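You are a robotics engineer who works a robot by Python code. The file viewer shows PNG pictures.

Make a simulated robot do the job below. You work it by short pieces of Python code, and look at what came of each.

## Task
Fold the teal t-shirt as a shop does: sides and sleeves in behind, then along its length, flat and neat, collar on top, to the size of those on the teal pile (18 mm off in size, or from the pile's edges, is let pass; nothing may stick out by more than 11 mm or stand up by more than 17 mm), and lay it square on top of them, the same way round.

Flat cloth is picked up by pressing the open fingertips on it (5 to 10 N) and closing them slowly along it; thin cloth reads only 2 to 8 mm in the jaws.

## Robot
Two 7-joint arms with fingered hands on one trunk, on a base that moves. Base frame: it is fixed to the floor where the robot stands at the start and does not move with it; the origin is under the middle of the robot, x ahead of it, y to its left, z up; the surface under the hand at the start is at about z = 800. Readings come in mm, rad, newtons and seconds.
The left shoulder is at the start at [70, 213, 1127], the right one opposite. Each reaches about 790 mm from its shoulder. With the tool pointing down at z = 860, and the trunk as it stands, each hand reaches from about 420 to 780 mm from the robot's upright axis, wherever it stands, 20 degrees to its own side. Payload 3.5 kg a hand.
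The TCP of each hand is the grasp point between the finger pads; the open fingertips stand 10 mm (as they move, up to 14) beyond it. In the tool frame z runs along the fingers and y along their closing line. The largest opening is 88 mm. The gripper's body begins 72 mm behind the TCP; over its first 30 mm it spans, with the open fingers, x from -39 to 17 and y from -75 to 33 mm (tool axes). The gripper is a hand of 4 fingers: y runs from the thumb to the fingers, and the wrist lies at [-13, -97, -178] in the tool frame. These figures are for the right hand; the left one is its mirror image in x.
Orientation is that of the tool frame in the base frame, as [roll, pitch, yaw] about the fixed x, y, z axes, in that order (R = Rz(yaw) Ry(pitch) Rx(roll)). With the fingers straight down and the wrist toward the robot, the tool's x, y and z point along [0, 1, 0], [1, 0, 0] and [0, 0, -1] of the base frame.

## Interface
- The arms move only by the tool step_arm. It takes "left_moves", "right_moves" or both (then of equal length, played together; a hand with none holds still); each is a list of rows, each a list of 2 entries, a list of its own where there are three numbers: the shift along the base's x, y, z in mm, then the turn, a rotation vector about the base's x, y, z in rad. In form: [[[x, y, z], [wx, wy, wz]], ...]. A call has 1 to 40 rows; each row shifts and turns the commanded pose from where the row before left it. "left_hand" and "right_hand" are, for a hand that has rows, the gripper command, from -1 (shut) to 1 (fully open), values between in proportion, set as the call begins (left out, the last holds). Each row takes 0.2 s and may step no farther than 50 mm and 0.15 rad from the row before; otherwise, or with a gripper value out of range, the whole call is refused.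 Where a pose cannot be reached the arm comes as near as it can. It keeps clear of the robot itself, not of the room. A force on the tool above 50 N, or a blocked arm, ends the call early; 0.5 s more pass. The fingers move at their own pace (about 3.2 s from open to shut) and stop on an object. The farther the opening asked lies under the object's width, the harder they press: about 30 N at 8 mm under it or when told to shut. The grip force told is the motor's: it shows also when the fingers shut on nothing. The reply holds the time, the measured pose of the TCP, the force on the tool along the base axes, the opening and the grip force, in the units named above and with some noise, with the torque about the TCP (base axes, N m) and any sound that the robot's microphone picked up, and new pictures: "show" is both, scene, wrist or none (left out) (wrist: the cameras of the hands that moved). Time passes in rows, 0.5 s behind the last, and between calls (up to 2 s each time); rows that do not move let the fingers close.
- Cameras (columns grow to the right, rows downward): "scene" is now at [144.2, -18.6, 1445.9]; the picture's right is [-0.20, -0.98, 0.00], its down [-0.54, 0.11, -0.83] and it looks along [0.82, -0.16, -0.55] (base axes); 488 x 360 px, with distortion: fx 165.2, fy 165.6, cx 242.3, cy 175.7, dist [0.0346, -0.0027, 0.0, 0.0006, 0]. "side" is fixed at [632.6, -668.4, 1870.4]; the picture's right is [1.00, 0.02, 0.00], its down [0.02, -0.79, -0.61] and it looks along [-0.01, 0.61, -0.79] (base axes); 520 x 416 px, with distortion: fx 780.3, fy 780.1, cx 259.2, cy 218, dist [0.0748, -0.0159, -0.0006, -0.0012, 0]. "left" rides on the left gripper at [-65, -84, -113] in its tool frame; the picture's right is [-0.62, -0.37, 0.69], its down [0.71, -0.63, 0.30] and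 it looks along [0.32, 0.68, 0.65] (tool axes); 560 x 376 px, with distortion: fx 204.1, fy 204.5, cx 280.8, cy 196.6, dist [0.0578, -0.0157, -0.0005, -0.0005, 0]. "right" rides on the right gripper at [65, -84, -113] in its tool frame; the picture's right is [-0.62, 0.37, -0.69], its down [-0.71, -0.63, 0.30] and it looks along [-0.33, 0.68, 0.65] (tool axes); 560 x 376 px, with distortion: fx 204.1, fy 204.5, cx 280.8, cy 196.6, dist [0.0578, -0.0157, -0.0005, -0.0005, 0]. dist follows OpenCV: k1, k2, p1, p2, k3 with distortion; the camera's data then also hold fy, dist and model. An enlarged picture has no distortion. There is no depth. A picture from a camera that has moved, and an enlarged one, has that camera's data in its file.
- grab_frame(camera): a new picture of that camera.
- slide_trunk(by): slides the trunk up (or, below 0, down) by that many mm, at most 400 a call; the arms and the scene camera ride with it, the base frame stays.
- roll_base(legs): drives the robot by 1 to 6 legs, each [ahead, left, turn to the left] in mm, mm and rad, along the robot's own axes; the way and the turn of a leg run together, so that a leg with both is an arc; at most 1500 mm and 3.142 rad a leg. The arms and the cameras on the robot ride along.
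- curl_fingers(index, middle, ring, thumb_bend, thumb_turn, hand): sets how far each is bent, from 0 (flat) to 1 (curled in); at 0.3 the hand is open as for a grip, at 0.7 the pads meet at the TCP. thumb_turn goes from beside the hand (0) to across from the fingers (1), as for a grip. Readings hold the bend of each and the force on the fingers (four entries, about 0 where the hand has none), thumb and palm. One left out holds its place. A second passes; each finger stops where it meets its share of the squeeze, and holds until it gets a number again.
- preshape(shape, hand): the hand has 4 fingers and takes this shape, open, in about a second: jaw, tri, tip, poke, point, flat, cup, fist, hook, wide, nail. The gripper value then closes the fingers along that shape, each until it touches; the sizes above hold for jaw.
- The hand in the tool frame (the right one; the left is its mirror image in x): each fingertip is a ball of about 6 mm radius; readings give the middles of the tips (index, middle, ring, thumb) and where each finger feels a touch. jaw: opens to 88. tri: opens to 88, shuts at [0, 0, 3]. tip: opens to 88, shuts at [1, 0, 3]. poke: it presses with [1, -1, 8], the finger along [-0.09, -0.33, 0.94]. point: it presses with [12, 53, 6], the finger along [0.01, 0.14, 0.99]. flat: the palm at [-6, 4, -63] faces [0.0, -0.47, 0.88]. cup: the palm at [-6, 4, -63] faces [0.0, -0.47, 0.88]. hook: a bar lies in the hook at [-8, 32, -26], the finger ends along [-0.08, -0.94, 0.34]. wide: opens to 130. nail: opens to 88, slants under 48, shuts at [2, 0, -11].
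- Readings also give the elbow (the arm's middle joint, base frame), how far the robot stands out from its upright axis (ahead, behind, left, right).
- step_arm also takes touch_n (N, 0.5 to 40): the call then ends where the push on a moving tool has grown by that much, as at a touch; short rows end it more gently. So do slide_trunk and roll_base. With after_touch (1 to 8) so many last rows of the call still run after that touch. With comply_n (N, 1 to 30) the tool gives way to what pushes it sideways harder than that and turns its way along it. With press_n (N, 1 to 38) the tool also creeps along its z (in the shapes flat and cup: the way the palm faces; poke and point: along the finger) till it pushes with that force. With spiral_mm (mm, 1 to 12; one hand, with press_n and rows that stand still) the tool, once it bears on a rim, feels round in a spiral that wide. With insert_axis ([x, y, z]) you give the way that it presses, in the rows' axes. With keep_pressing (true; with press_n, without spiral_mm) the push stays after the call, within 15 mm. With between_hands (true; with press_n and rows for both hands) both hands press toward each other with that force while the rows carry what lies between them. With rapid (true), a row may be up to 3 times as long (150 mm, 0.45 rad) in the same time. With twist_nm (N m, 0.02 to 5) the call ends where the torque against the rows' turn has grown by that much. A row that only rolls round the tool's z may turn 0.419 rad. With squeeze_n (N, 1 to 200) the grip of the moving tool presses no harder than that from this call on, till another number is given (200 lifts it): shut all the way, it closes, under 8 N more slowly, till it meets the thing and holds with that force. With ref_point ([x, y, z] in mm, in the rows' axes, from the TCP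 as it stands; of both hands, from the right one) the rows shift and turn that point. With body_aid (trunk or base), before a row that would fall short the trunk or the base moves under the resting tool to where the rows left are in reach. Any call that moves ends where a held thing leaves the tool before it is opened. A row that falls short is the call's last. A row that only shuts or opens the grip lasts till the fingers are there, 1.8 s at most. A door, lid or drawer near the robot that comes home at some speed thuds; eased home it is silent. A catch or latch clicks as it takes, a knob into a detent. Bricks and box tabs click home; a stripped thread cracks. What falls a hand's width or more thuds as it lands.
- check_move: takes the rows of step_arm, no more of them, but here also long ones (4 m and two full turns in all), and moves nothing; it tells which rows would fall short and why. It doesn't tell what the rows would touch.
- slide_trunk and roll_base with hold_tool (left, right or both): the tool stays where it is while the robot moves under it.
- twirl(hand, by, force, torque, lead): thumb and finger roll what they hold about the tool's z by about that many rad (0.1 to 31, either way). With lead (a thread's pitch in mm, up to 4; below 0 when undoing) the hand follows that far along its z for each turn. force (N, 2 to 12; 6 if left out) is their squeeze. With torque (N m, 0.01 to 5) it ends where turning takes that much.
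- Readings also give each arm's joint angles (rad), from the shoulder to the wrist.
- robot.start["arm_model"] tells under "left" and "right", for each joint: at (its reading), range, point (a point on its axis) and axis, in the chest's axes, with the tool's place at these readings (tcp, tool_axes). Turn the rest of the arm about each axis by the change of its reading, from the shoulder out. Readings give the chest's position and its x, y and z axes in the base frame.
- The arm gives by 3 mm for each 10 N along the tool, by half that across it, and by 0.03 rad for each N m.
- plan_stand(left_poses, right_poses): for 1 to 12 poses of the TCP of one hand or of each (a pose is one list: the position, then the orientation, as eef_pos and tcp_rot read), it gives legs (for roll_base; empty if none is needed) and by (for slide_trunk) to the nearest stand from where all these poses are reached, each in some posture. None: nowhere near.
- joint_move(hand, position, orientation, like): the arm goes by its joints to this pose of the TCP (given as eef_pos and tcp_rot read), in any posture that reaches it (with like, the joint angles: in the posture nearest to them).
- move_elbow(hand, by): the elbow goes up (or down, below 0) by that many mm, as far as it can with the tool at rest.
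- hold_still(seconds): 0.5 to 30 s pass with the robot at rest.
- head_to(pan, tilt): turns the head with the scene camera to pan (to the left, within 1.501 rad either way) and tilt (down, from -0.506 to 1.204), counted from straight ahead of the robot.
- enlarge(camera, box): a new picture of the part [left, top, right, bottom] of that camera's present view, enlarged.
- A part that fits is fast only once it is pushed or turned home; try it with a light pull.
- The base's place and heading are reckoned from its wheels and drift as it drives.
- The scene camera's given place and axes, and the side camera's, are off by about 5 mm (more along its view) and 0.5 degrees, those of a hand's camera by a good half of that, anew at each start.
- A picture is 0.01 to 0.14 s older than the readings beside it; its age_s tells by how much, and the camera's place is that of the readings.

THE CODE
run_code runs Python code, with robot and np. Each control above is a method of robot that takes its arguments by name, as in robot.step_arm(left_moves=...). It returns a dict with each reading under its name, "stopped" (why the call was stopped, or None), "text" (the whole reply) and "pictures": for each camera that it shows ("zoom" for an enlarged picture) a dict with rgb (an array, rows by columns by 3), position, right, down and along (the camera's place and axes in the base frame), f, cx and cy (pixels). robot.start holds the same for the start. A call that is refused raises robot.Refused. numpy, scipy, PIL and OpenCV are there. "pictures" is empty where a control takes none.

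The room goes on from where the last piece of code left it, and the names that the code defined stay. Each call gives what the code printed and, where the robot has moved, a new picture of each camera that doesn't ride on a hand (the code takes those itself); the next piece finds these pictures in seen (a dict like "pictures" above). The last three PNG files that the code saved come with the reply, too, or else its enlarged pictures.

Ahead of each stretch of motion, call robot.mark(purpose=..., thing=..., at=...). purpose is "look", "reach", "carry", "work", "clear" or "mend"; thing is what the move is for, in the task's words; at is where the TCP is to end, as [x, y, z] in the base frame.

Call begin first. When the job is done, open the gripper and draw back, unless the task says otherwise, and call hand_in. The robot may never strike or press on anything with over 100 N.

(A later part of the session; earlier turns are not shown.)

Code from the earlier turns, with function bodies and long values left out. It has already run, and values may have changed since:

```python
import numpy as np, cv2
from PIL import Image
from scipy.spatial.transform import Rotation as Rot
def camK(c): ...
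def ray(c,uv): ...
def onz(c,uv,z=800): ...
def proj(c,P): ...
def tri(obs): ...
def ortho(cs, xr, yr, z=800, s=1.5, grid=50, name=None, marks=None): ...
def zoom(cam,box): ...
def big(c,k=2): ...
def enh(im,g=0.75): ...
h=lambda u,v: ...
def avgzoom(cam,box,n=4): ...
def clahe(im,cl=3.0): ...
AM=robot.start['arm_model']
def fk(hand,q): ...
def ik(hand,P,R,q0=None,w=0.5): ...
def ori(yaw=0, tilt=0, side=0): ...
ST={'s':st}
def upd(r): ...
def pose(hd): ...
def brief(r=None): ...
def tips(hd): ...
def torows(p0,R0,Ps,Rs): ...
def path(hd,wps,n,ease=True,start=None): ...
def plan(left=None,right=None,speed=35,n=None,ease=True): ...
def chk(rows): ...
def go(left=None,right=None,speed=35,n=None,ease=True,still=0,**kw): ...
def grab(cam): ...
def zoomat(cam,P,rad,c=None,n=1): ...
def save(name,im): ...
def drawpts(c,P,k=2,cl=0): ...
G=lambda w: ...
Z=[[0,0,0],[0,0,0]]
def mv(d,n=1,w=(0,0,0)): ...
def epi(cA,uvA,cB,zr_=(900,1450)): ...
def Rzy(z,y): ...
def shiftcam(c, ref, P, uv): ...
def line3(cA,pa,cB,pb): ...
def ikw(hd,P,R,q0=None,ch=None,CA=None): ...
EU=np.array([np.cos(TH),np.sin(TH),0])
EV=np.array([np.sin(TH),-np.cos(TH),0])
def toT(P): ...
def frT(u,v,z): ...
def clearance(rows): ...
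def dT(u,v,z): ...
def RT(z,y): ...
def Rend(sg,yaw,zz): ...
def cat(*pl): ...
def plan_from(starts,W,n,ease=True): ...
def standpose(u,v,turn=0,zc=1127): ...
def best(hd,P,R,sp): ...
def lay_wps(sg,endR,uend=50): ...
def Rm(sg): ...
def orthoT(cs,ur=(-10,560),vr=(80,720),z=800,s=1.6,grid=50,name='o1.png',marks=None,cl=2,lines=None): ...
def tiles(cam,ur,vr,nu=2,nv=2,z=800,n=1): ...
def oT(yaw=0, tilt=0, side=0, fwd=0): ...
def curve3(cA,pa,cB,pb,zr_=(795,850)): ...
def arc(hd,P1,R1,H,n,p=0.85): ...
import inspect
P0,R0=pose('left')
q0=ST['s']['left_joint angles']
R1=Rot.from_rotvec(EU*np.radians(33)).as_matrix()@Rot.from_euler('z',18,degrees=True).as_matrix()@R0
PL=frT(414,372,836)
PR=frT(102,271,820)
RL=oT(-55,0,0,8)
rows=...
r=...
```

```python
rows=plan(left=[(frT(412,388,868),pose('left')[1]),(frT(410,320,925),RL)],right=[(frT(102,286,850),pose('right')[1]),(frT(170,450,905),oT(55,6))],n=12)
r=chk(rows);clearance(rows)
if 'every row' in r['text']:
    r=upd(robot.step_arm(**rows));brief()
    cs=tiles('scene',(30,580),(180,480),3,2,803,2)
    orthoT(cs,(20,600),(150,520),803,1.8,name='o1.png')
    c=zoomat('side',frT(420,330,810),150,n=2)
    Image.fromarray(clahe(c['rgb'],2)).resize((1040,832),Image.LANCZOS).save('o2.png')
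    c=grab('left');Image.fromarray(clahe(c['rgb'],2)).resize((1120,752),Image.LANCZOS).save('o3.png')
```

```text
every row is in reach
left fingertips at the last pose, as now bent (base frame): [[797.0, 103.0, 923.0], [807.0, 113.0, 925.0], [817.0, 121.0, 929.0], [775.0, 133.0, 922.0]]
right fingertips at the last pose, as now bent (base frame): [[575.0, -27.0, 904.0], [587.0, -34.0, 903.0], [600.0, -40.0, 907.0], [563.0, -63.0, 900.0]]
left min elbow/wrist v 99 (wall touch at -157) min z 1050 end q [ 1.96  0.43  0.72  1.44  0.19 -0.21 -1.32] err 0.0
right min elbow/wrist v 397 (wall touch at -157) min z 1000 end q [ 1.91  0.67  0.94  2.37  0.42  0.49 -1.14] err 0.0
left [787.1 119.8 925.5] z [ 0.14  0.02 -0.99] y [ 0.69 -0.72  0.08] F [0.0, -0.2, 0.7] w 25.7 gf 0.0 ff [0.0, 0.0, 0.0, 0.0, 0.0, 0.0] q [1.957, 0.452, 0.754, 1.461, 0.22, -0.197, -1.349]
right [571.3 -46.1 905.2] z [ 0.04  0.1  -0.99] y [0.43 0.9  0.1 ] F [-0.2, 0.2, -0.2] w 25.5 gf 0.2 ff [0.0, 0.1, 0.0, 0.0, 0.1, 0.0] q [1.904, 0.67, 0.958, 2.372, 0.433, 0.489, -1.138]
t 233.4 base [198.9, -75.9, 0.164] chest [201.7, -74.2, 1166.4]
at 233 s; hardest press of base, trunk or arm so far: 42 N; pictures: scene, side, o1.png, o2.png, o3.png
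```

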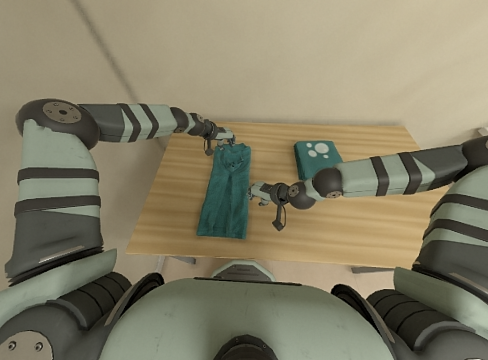

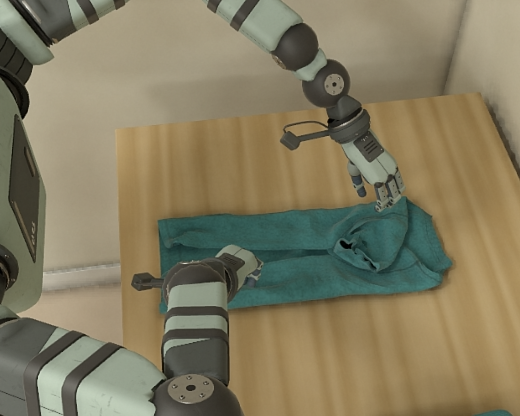

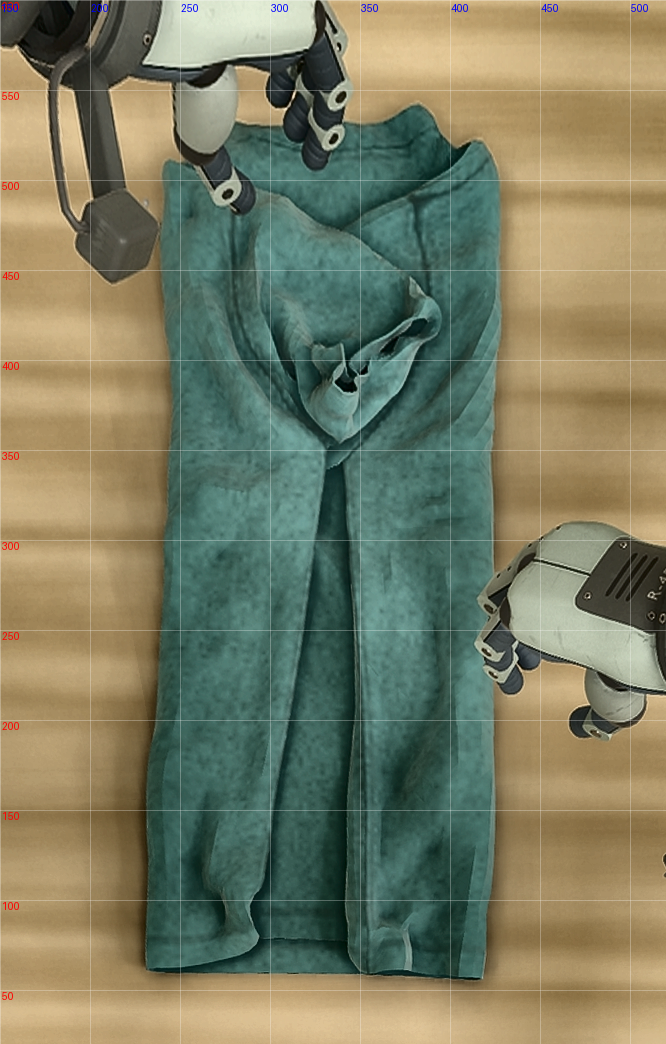

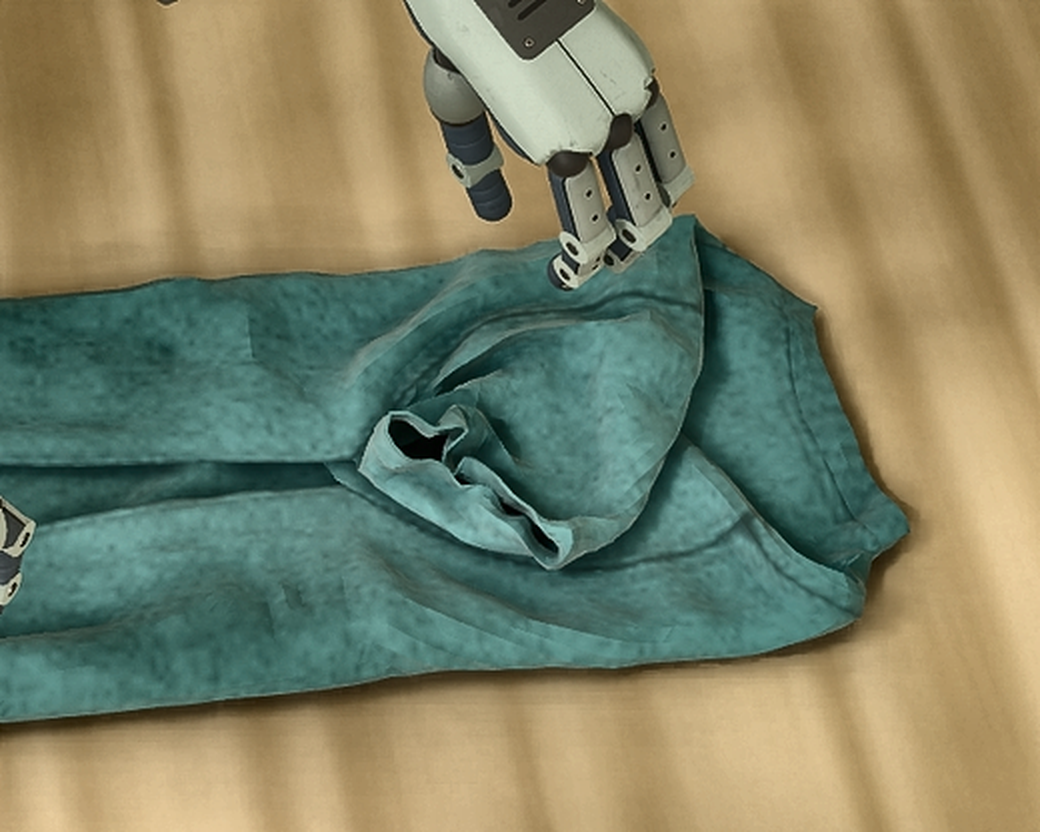

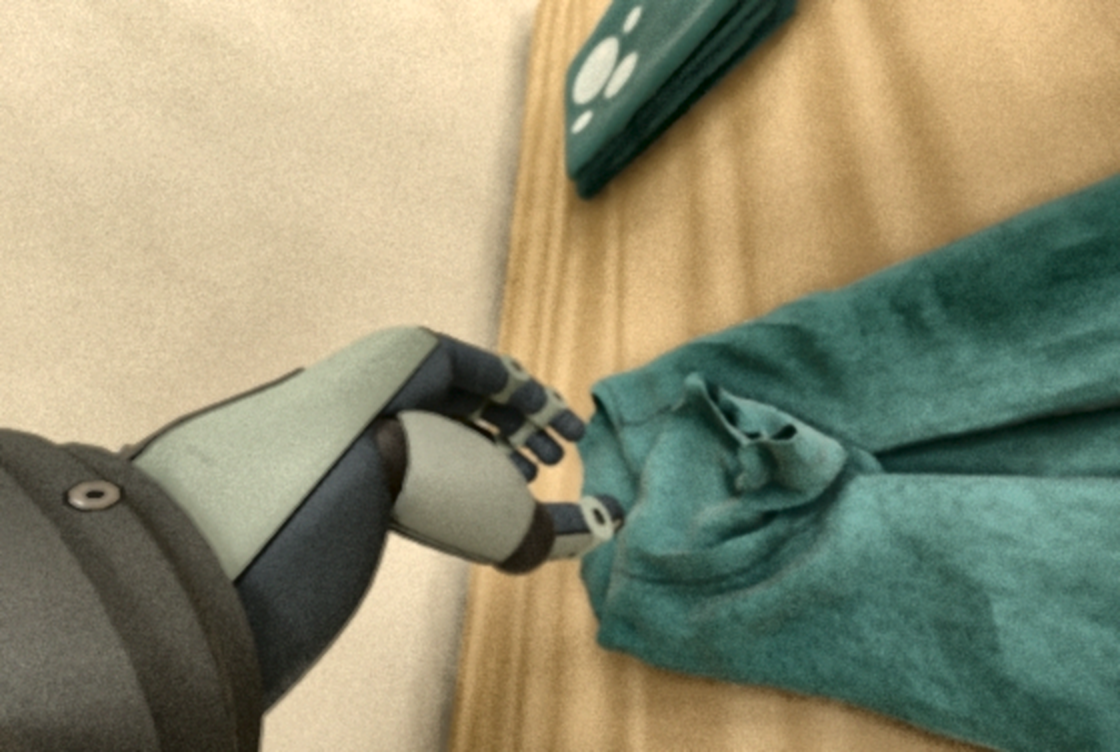

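```python
Pc=frT(390,350,825)
cA=zoomat('scene',Pc,75,n=3);cB=zoomat('side',Pc,75,n=3);cC=zoomat('left',Pc,75,n=4)
for c,nm in ((cA,'o1.png'),(cB,'o2.png'),(cC,'o3.png')):
    H,W=c['rgb'].shape[:2]
    Image.fromarray(clahe(c['rgb'],2)).resize((2*W,2*H),Image.LANCZOS).save(nm)
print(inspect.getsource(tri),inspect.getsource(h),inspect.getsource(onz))
```

```text
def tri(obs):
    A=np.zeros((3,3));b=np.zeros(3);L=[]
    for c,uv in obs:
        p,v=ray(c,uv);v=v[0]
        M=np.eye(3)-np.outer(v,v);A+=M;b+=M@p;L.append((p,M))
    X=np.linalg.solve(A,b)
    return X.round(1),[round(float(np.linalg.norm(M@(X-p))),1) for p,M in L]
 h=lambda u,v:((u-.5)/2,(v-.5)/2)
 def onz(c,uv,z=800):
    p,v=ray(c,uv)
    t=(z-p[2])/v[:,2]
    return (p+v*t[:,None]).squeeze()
at 233 s; hardest press of base, trunk or arm so far: 42 N; pictures: o1.png, o2.png, o3.png
```

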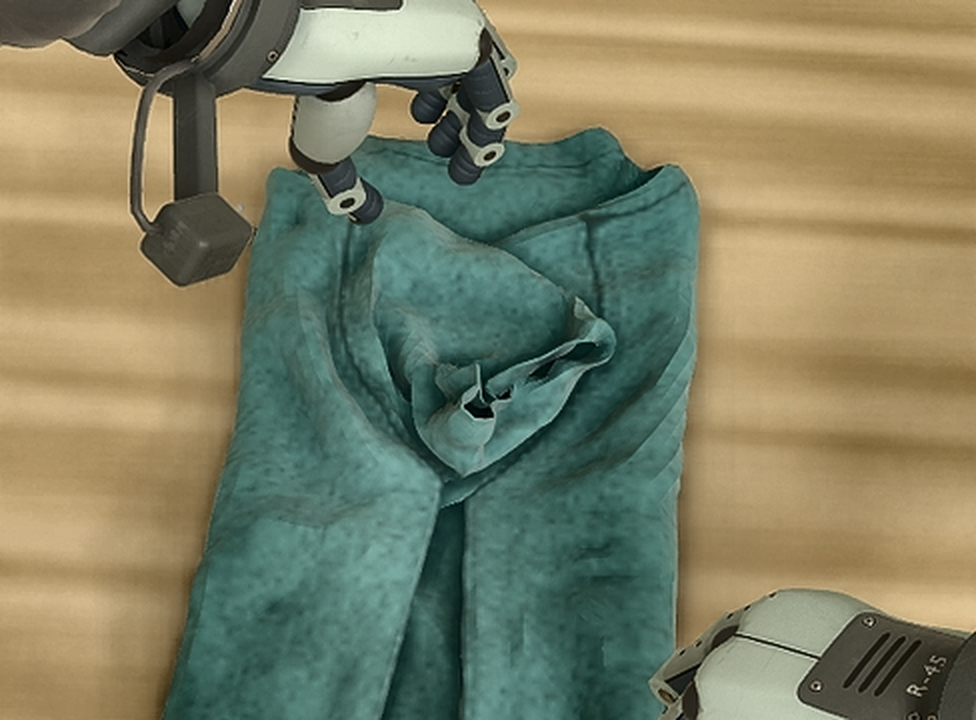

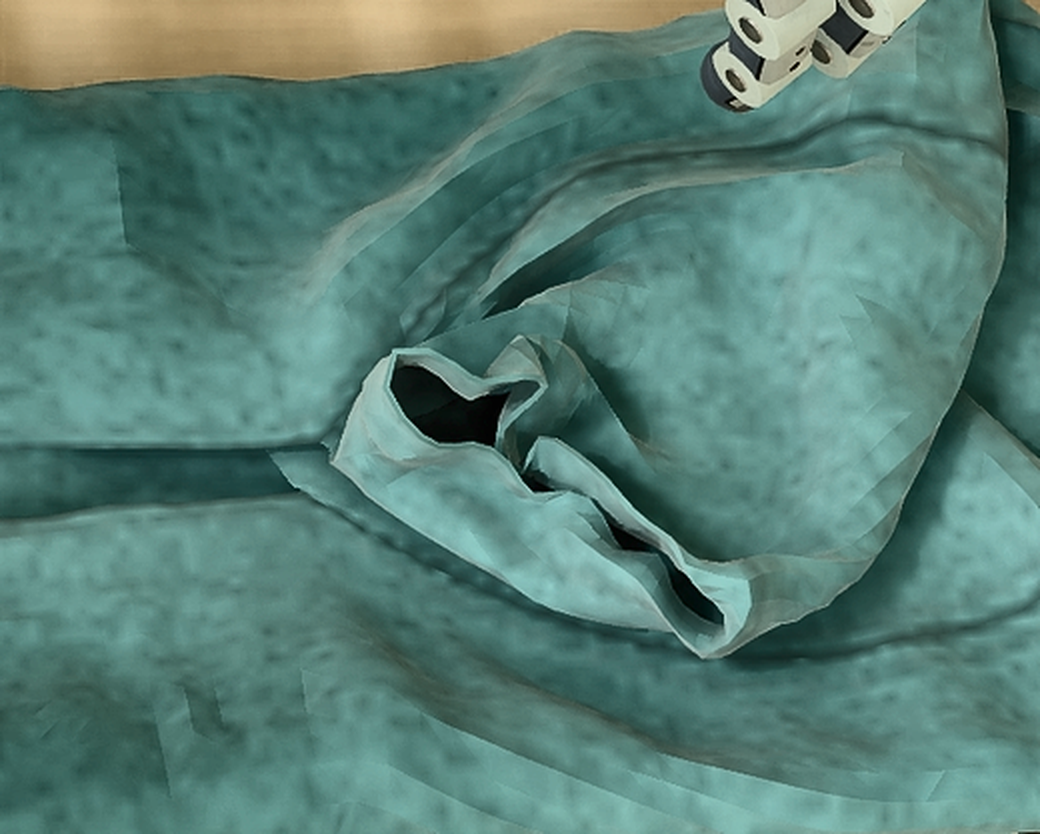

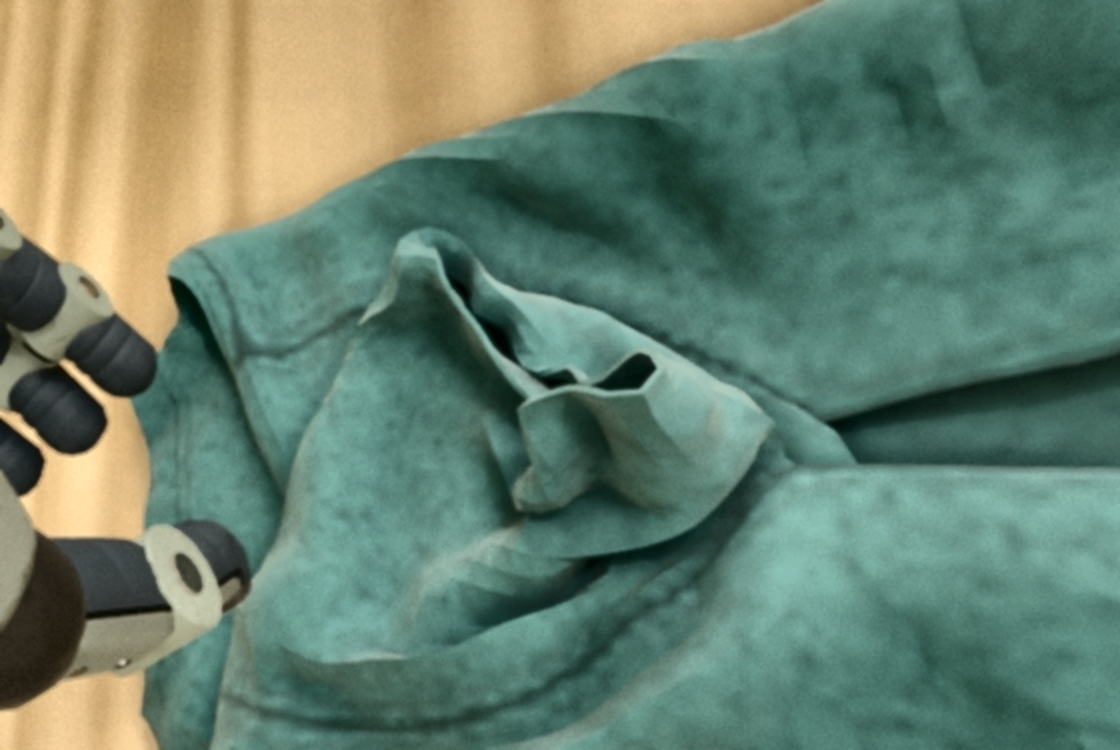

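```python
pts={'cuff low corner':[(cA,h(466,412)),(cB,h(395,352)),(cC,h(645,392))],
'cuff top corner':[(cA,h(612,345)),(cB,h(712,652)),(cC,h(425,232))],
'base corner':[(cA,h(463,477)),(cB,h(333,462)),(cC,h(772,424))],
'inner peak':[(cA,h(476,364)),(cB,h(545,385)),(cC,h(520,405))],
'rflap junction':[(cA,h(464,500)),(cB,h(298,490)),(cC,h(826,420))],
'r armhole top':[(cA,h(588,216)),(cC,h(238,360))]}
for k,v in pts.items():
    X,e=tri(v);X2,e2=tri(v[:2]);print(k,toT(X).round(),e,'| sc+side',toT(X2).round(),e2,'| sc+left',toT(tri([v[0],v[-1]])[0]).round())
```

```text
cuff low corner [367. 340. 836.] [4.8, 1.5, 5.1] | sc+side [365. 340. 834.] [2.4, 2.4] | sc+left [373. 342. 826.]
cuff top corner [418. 396. 817.] [5.9, 3.9, 9.2] | sc+side [416. 394. 810.] [0.0, 0.0] | sc+left [419. 396. 818.]
base corner [359. 339. 802.] [4.0, 1.5, 4.9] | sc+side [357. 338. 799.] [1.5, 1.5] | sc+left [364. 340. 793.]
inner peak [395. 344. 828.] [4.6, 1.4, 5.8] | sc+side [395. 341. 822.] [0.7, 0.7] | sc+left [397. 344. 827.]
rflap junction [353. 340. 795.] [3.8, 1.3, 4.5] | sc+side [351. 338. 792.] [1.5, 1.5] | sc+left [356. 341. 787.]
r armhole top [490. 380. 814.] [7.1, 7.1] | sc+side [490. 380. 814.] [7.1, 7.1] | sc+left [490. 380. 814.]
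at 233 s; hardest press of base, trunk or arm so far: 42 N; pictures: none, as the robot has not moved
```

```python
for nm,px,zs in (('base corner',(772,424),(808,812,816)),('low corner',(645,392),(840,846,852)),('inner peak',(520,405),(830,836,842)),('inner lobe',(525,505),(822,828,834)),('top corner',(425,232),(822,828,834)),('junction',(826,420),(806,810)),('pleat',(480,620),(812,818))):
    print(nm,[toT(onz(cC,h(*px),z)).round().tolist() for z in zs])
q0=ST['s']['left_joint angles']
for yaw in (-110,-120,-135):
  for tl in (0,8):
    for fw in (0,10,20):
      q,e,p_=ikw('left',frT(403,312,822),oT(yaw,tl,0,fw),q0);print(yaw,tl,fw,q,e)
print({k:v for k,v in ST['s'].items() if 'left' in k})
```

```text
base corner [[362.0, 339.0, 808.0], [361.0, 338.0, 812.0], [360.0, 337.0, 816.0]]
low corner [[371.0, 341.0, 840.0], [368.0, 339.0, 846.0], [366.0, 337.0, 852.0]]
inner peak [[401.0, 345.0, 830.0], [397.0, 344.0, 836.0], [394.0, 342.0, 842.0]]
inner lobe [[407.0, 326.0, 822.0], [403.0, 325.0, 828.0], [400.0, 324.0, 834.0]]
top corner [[426.0, 397.0, 822.0], [422.0, 394.0, 828.0], [418.0, 390.0, 834.0]]
junction [[354.0, 339.0, 806.0], [353.0, 338.0, 810.0]]
pleat [[426.0, 304.0, 812.0], [422.0, 303.0, 818.0]]
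-110 0 0 [ 1.37  0.02  0.6   0.2  -0.   -1.41 -1.99] 10.8
-110 0 10 [ 1.58  0.15  0.53  0.69 -0.11 -1.03 -1.99] 0.0
-110 0 20 [ 1.7   0.22  0.48  1.01 -0.13 -0.71 -2.1 ] 0.0
-110 8 0 [ 1.35  0.06  0.72  0.2  -0.   -1.46 -2.03] 20.6
-110 8 10 [ 1.43  0.15  0.69  0.45 -0.1  -1.24 -2.06] 0.0
-110 8 20 [ 1.6   0.26  0.57  0.86 -0.21 -0.88 -2.1 ] 0.0
-120 0 0 [ 1.38 -0.    0.55  0.2  -0.   -1.48 -2.12] 22.6
-120 0 10 [ 1.49  0.07  0.51  0.46 -0.1  -1.24 -2.11] 0.0
-120 0 20 [ 1.68  0.15  0.43  0.9  -0.16 -0.85 -2.17] 0.0
-120 8 0 [ 1.36  0.04  0.66  0.2  -0.   -1.54 -2.15] 35.1
-120 8 10 [ 1.36  0.04  0.66  0.2  -0.   -1.45 -2.25] 9.4
-120 8 20 [ 1.55  0.18  0.54  0.69 -0.2  -1.06 -2.19] 0.0
-135 0 0 [ 1.4  -0.04  0.46  0.2  -0.   -1.57 -2.31] 38.0
-135 0 10 [ 1.4  -0.04  0.45  0.2  -0.   -1.47 -2.38] 10.1
-135 0 20 [ 1.63  0.05  0.34  0.72 -0.2  -1.05 -2.29] 0.0
-135 8 0 [ 1.38  0.    0.56  0.2  -0.   -1.64 -2.33] 54.1
-135 8 10 [ 1.38 -0.    0.54  0.2  -0.   -1.54 -2.4 ] 27.1
-135 8 20 [ 1.4   0.    0.52  0.23 -0.03 -1.42 -2.46] 0.1
{'left_eef_pos': [787.1, 119.8, 925.5], 'left_tcp_rot': [3.059, -0.113, 0.772], 'left_ft_force': [0.0, -0.2, 0.7], 'left_moment': [0.07, 0.04, 0.0], 'left_gripper_width': 25.7, 'left_finger_force': 0.0, 'left_shape': 'jaw', 'left_bend': [0.59, 0.59, 0.58, 0.58, 1.0], 'left_finger forces': [0.0, 0.0, 0.0, 0.0, 0.0, 0.0], 'left_fingertips': [[-4.6, 17.5, 3.6], [9.6, 17.6, 3.4], [23.0, 18.8, -0.2], [0.0, -18.5, 1.5]], 'left_joint angles': [1.957, 0.452, 0.754, 1.461, 0.22, -0.197, -1.349], 'left_elbow': [473.1, 298.9, 1250.1], "left joints allow a turn about the tool's z of": [1.222, -2.269], 'trunk travel left (down, up)': [-730.0, 110.0]}
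at 233 s; hardest press of base, trunk or arm so far: 42 N; pictures: none, as the robot has not moved
```

```python
RS=oT(-116,0,0,15)
rowsA=plan(left=[(frT(420,306,870),RS),(frT(416,308,836),RS)],n=10)
st={'left':(frT(416,308,836),RS)}
rowsB=plan_from(st,{'left':[(frT(368,342,831),RS),(frT(326,372,824),RS)]},10)
st={'left':(frT(326,372,824),RS)}
rowsC=plan_from(st,{'left':[(frT(316,378,850),RS),(frT(300,300,920),oT(-60,0,0,8))]},9)
rows=cat(rowsA,rowsB,rowsC);r=chk(rows);clearance(rows)
if 'every row' in r['text']:
    robot.mark(purpose='work',thing='left sleeve cuff of the teal t-shirt (smooth it flat)',at=[float(x) for x in frT(326,372,824)])
    r=upd(robot.step_arm(**cat(rowsA,rowsB),left_hand=G(4)));print(r['stopped']);brief()
    c=zoomat('side',frT(390,350,810),120,n=2)
    Image.fromarray(clahe(c['rgb'],2)).resize((1040,832),Image.LANCZOS).save('o2.png')
    c=zoomat('left',frT(350,360,815),90,n=2);Image.fromarray(clahe(c['rgb'],2)).resize((1120,752),Image.LANCZOS).save('o3.png')
    c=zoomat('scene',frT(390,350,810),120,n=2);Image.fromarray(clahe(c['rgb'],2)).resize((976,720),Image.LANCZOS).save('o1.png')
```

```text
every row is in reach
left fingertips at the last pose, as now bent (base frame): [[684.0, 104.0, 917.0], [695.0, 112.0, 919.0], [706.0, 120.0, 924.0], [665.0, 135.0, 916.0]]
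left min elbow/wrist v 51 (wall touch at -157) min z 1010 end q [ 2.17  0.6   0.54  1.95  0.11 -0.   -1.39] err 0.0
None
left [712.5  53.5 823.5] z [ 0.26  0.04 -0.97] y [-0.27 -0.96 -0.11] F [0.2, -0.3, 0.7] w 4.4 gf 0.0 ff [0.0, 0.0, 0.0, 0.0, 0.1, 0.0] q [1.834, 0.162, 0.499, 1.36, -0.059, -0.565, -2.075]
right [571.2 -46.5 905.1] z [ 0.04  0.1  -0.99] y [0.43 0.9  0.1 ] F [-0.3, 0.0, 0.0] w 25.5 gf 0.1 ff [0.1, 0.0, 0.0, 0.0, 0.0, 0.1] q [1.904, 0.67, 0.958, 2.372, 0.433, 0.489, -1.138]
t 238.0 base [198.9, -75.9, 0.164] chest [201.8, -74.8, 1166.5]
at 238 s; hardest press of base, trunk or arm so far: 42 N; pictures: scene, side, o2.png, o3.png, o1.png
```

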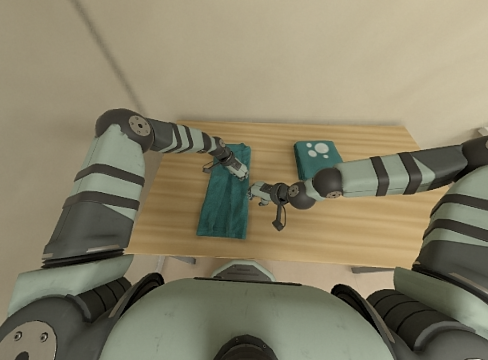

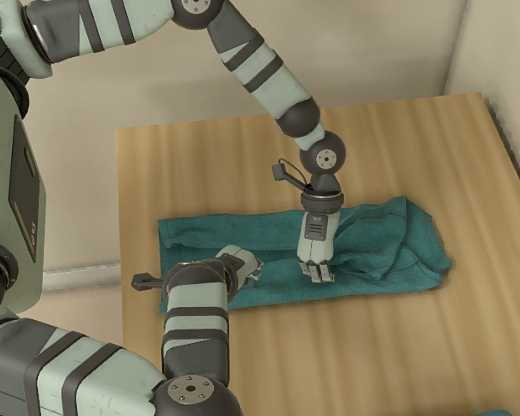

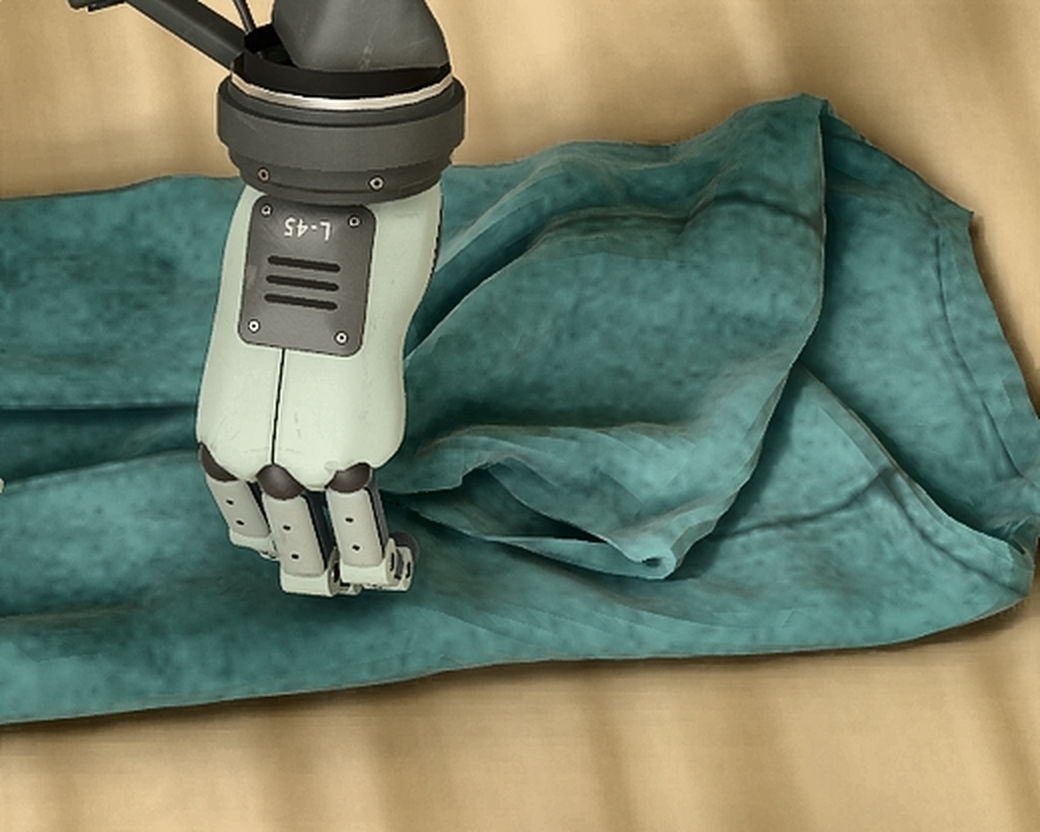

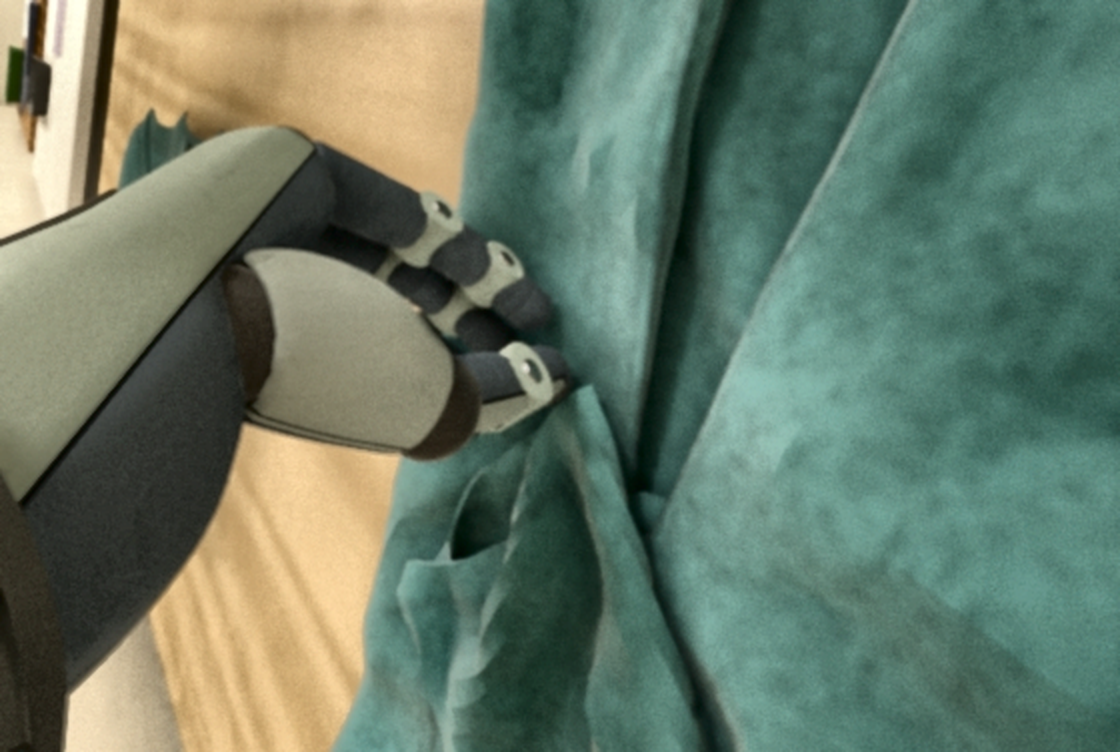

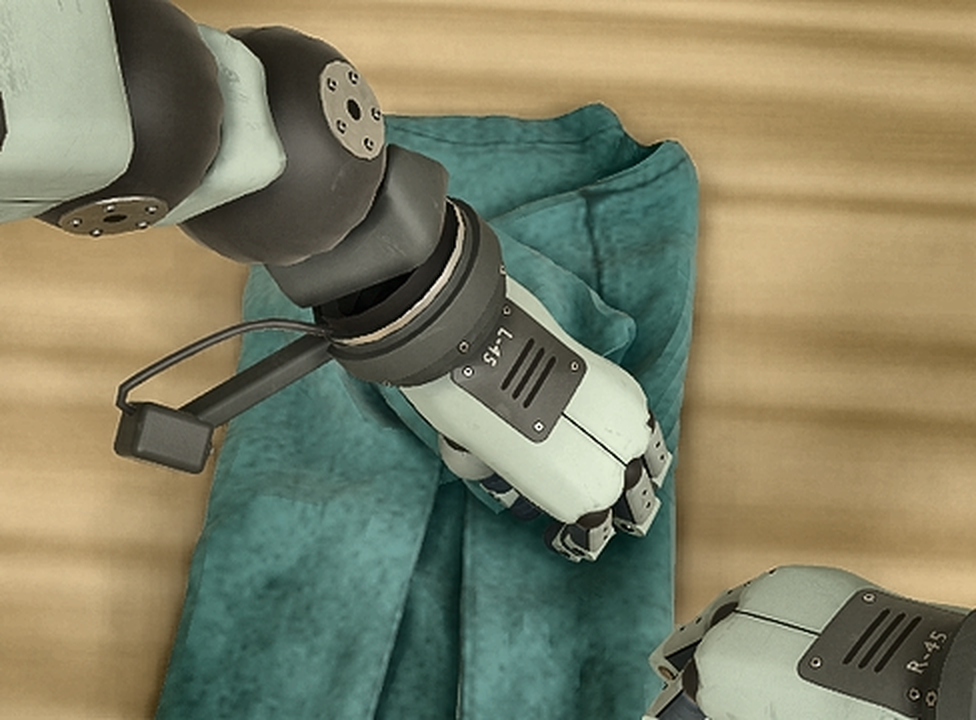

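```python
PLm=frT(230,235,915)
rows=plan(left=[(frT(318,376,855),RS),(PLm,oT(-40,0,0,3))],n=11)
r=chk(rows);clearance(rows)
if 'every row' in r['text']:
    robot.mark(purpose='clear',thing='left sleeve cuff of the teal t-shirt',at=[float(x) for x in PLm])
    r=upd(robot.step_arm(**rows,left_hand=G(36)));print(r['stopped']);brief()
    cs=tiles('scene',(30,580),(180,480),3,2,803,2)
    orthoT(cs,(20,600),(150,520),803,1.8,name='o1.png')
    c=zoomat('side',frT(420,330,810),130,n=2)
    Image.fromarray(clahe(c['rgb'],2)).resize((1040,832),Image.LANCZOS).save('o2.png')
    c=zoomat('right',frT(400,330,815),150,n=2);Image.fromarray(clahe(c['rgb'],2)).resize((1120,752),Image.LANCZOS).save('o3.png')
```

```text
every row is in reach
left fingertips at the last pose, as now bent (base frame): [[602.0, 166.0, 912.0], [610.0, 178.0, 912.0], [617.0, 190.0, 916.0], [590.0, 179.0, 913.0]]
left min elbow/wrist v -6 (wall touch at -157) min z 1029 end q [ 2.36  0.83  0.36  2.27  0.22  0.25 -1.2 ] err 0.0
None
left [598.1 174.3 914.8] z [ 0.05  0.   -1.  ] y [ 0.86 -0.52  0.04] F [0.1, -0.2, 0.4] w 35.6 gf 0.1 ff [0.0, 0.1, 0.2, 0.0, 0.0, 0.0] q [2.36, 0.846, 0.374, 2.272, 0.229, 0.25, -1.206]
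right [571.2 -45.7 905.1] z [ 0.04  0.1  -0.99] y [0.43 0.9  0.1 ] F [-0.1, -0.1, 0.0] w 25.5 gf 0.0 ff [0.0, 0.0, 0.1, 0.0, 0.1, 0.1] q [1.902, 0.67, 0.958, 2.368, 0.431, 0.487, -1.14]
t 241.8 base [198.9, -75.9, 0.164] chest [201.3, -73.9, 1166.7]
at 242 s; hardest press of base, trunk or arm so far: 42 N; pictures: scene, side, o1.png, o2.png, o3.png
```

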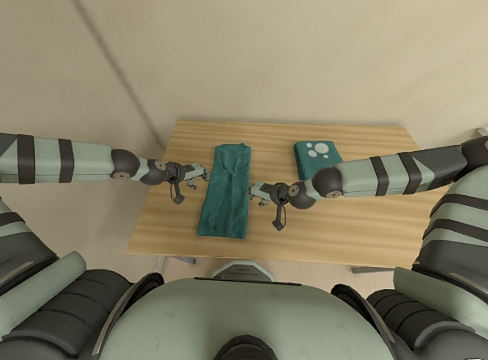

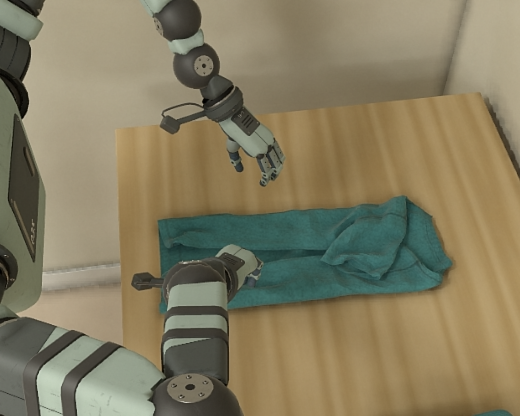

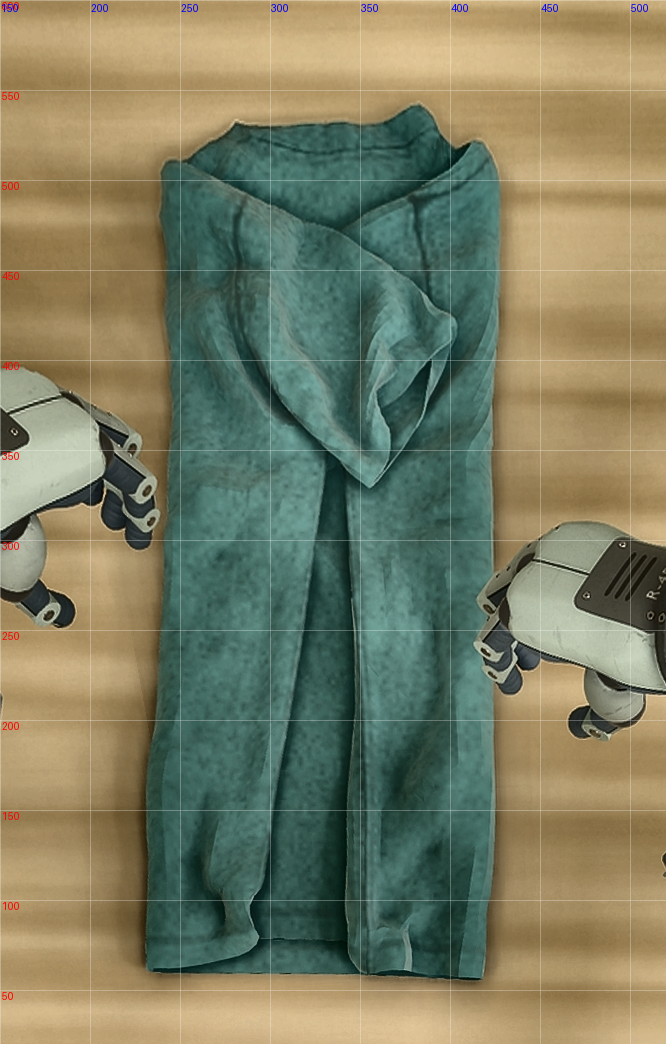

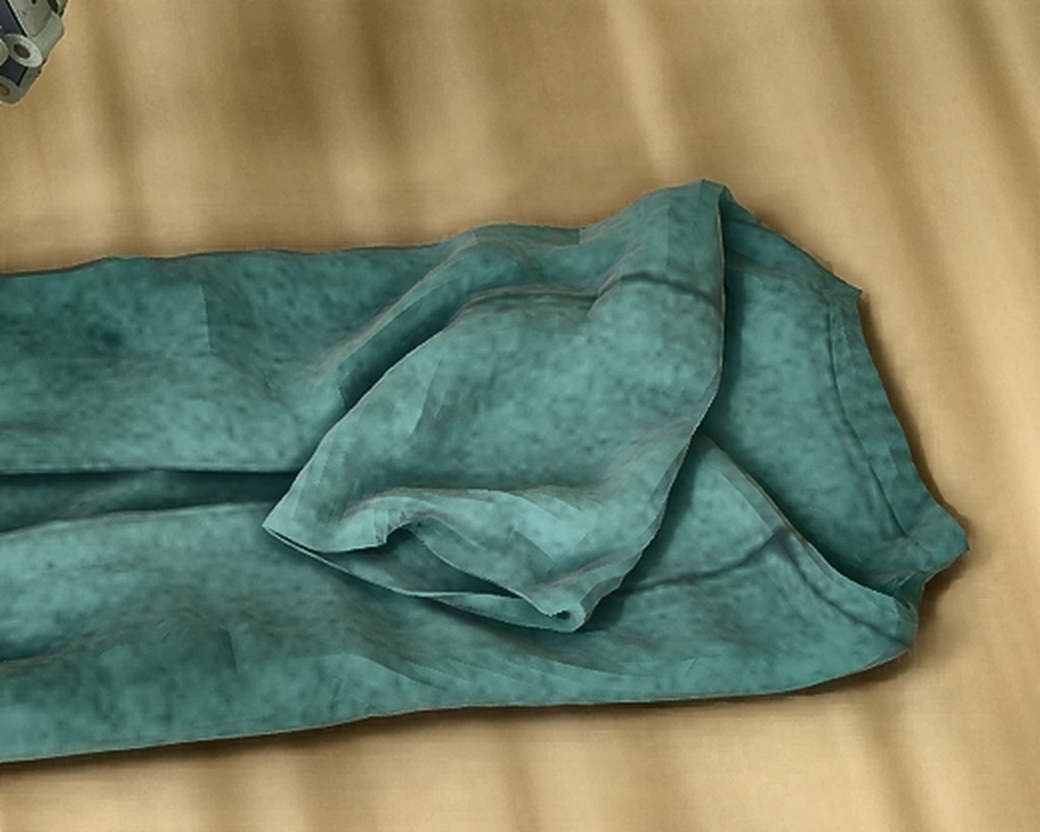

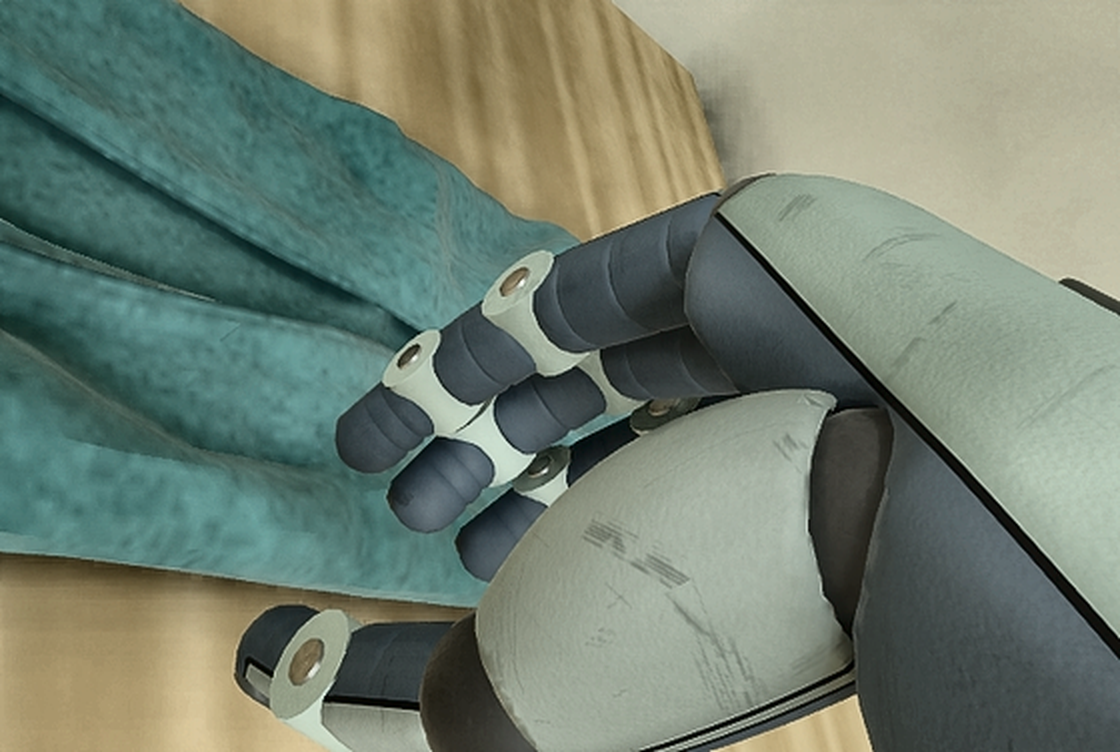

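```python
cs=tiles('scene',(300,600),(640,890),2,2,820,3)
orthoT(cs,(280,600),(620,920),822,3,name='o1.png')
c=zoomat('scene',frT(430,760,815),130,n=4);cP=c;Image.fromarray(clahe(c['rgb'],2)).resize((976,720),Image.LANCZOS).save('o2.png')
c=zoomat('left',frT(430,760,815),150,n=4);cPl=c;Image.fromarray(clahe(c['rgb'],2)).resize((1120,752),Image.LANCZOS).save('o3.png')
```

```text
at 242 s; hardest press of base, trunk or arm so far: 42 N; pictures: o1.png, o2.png, o3.png
```

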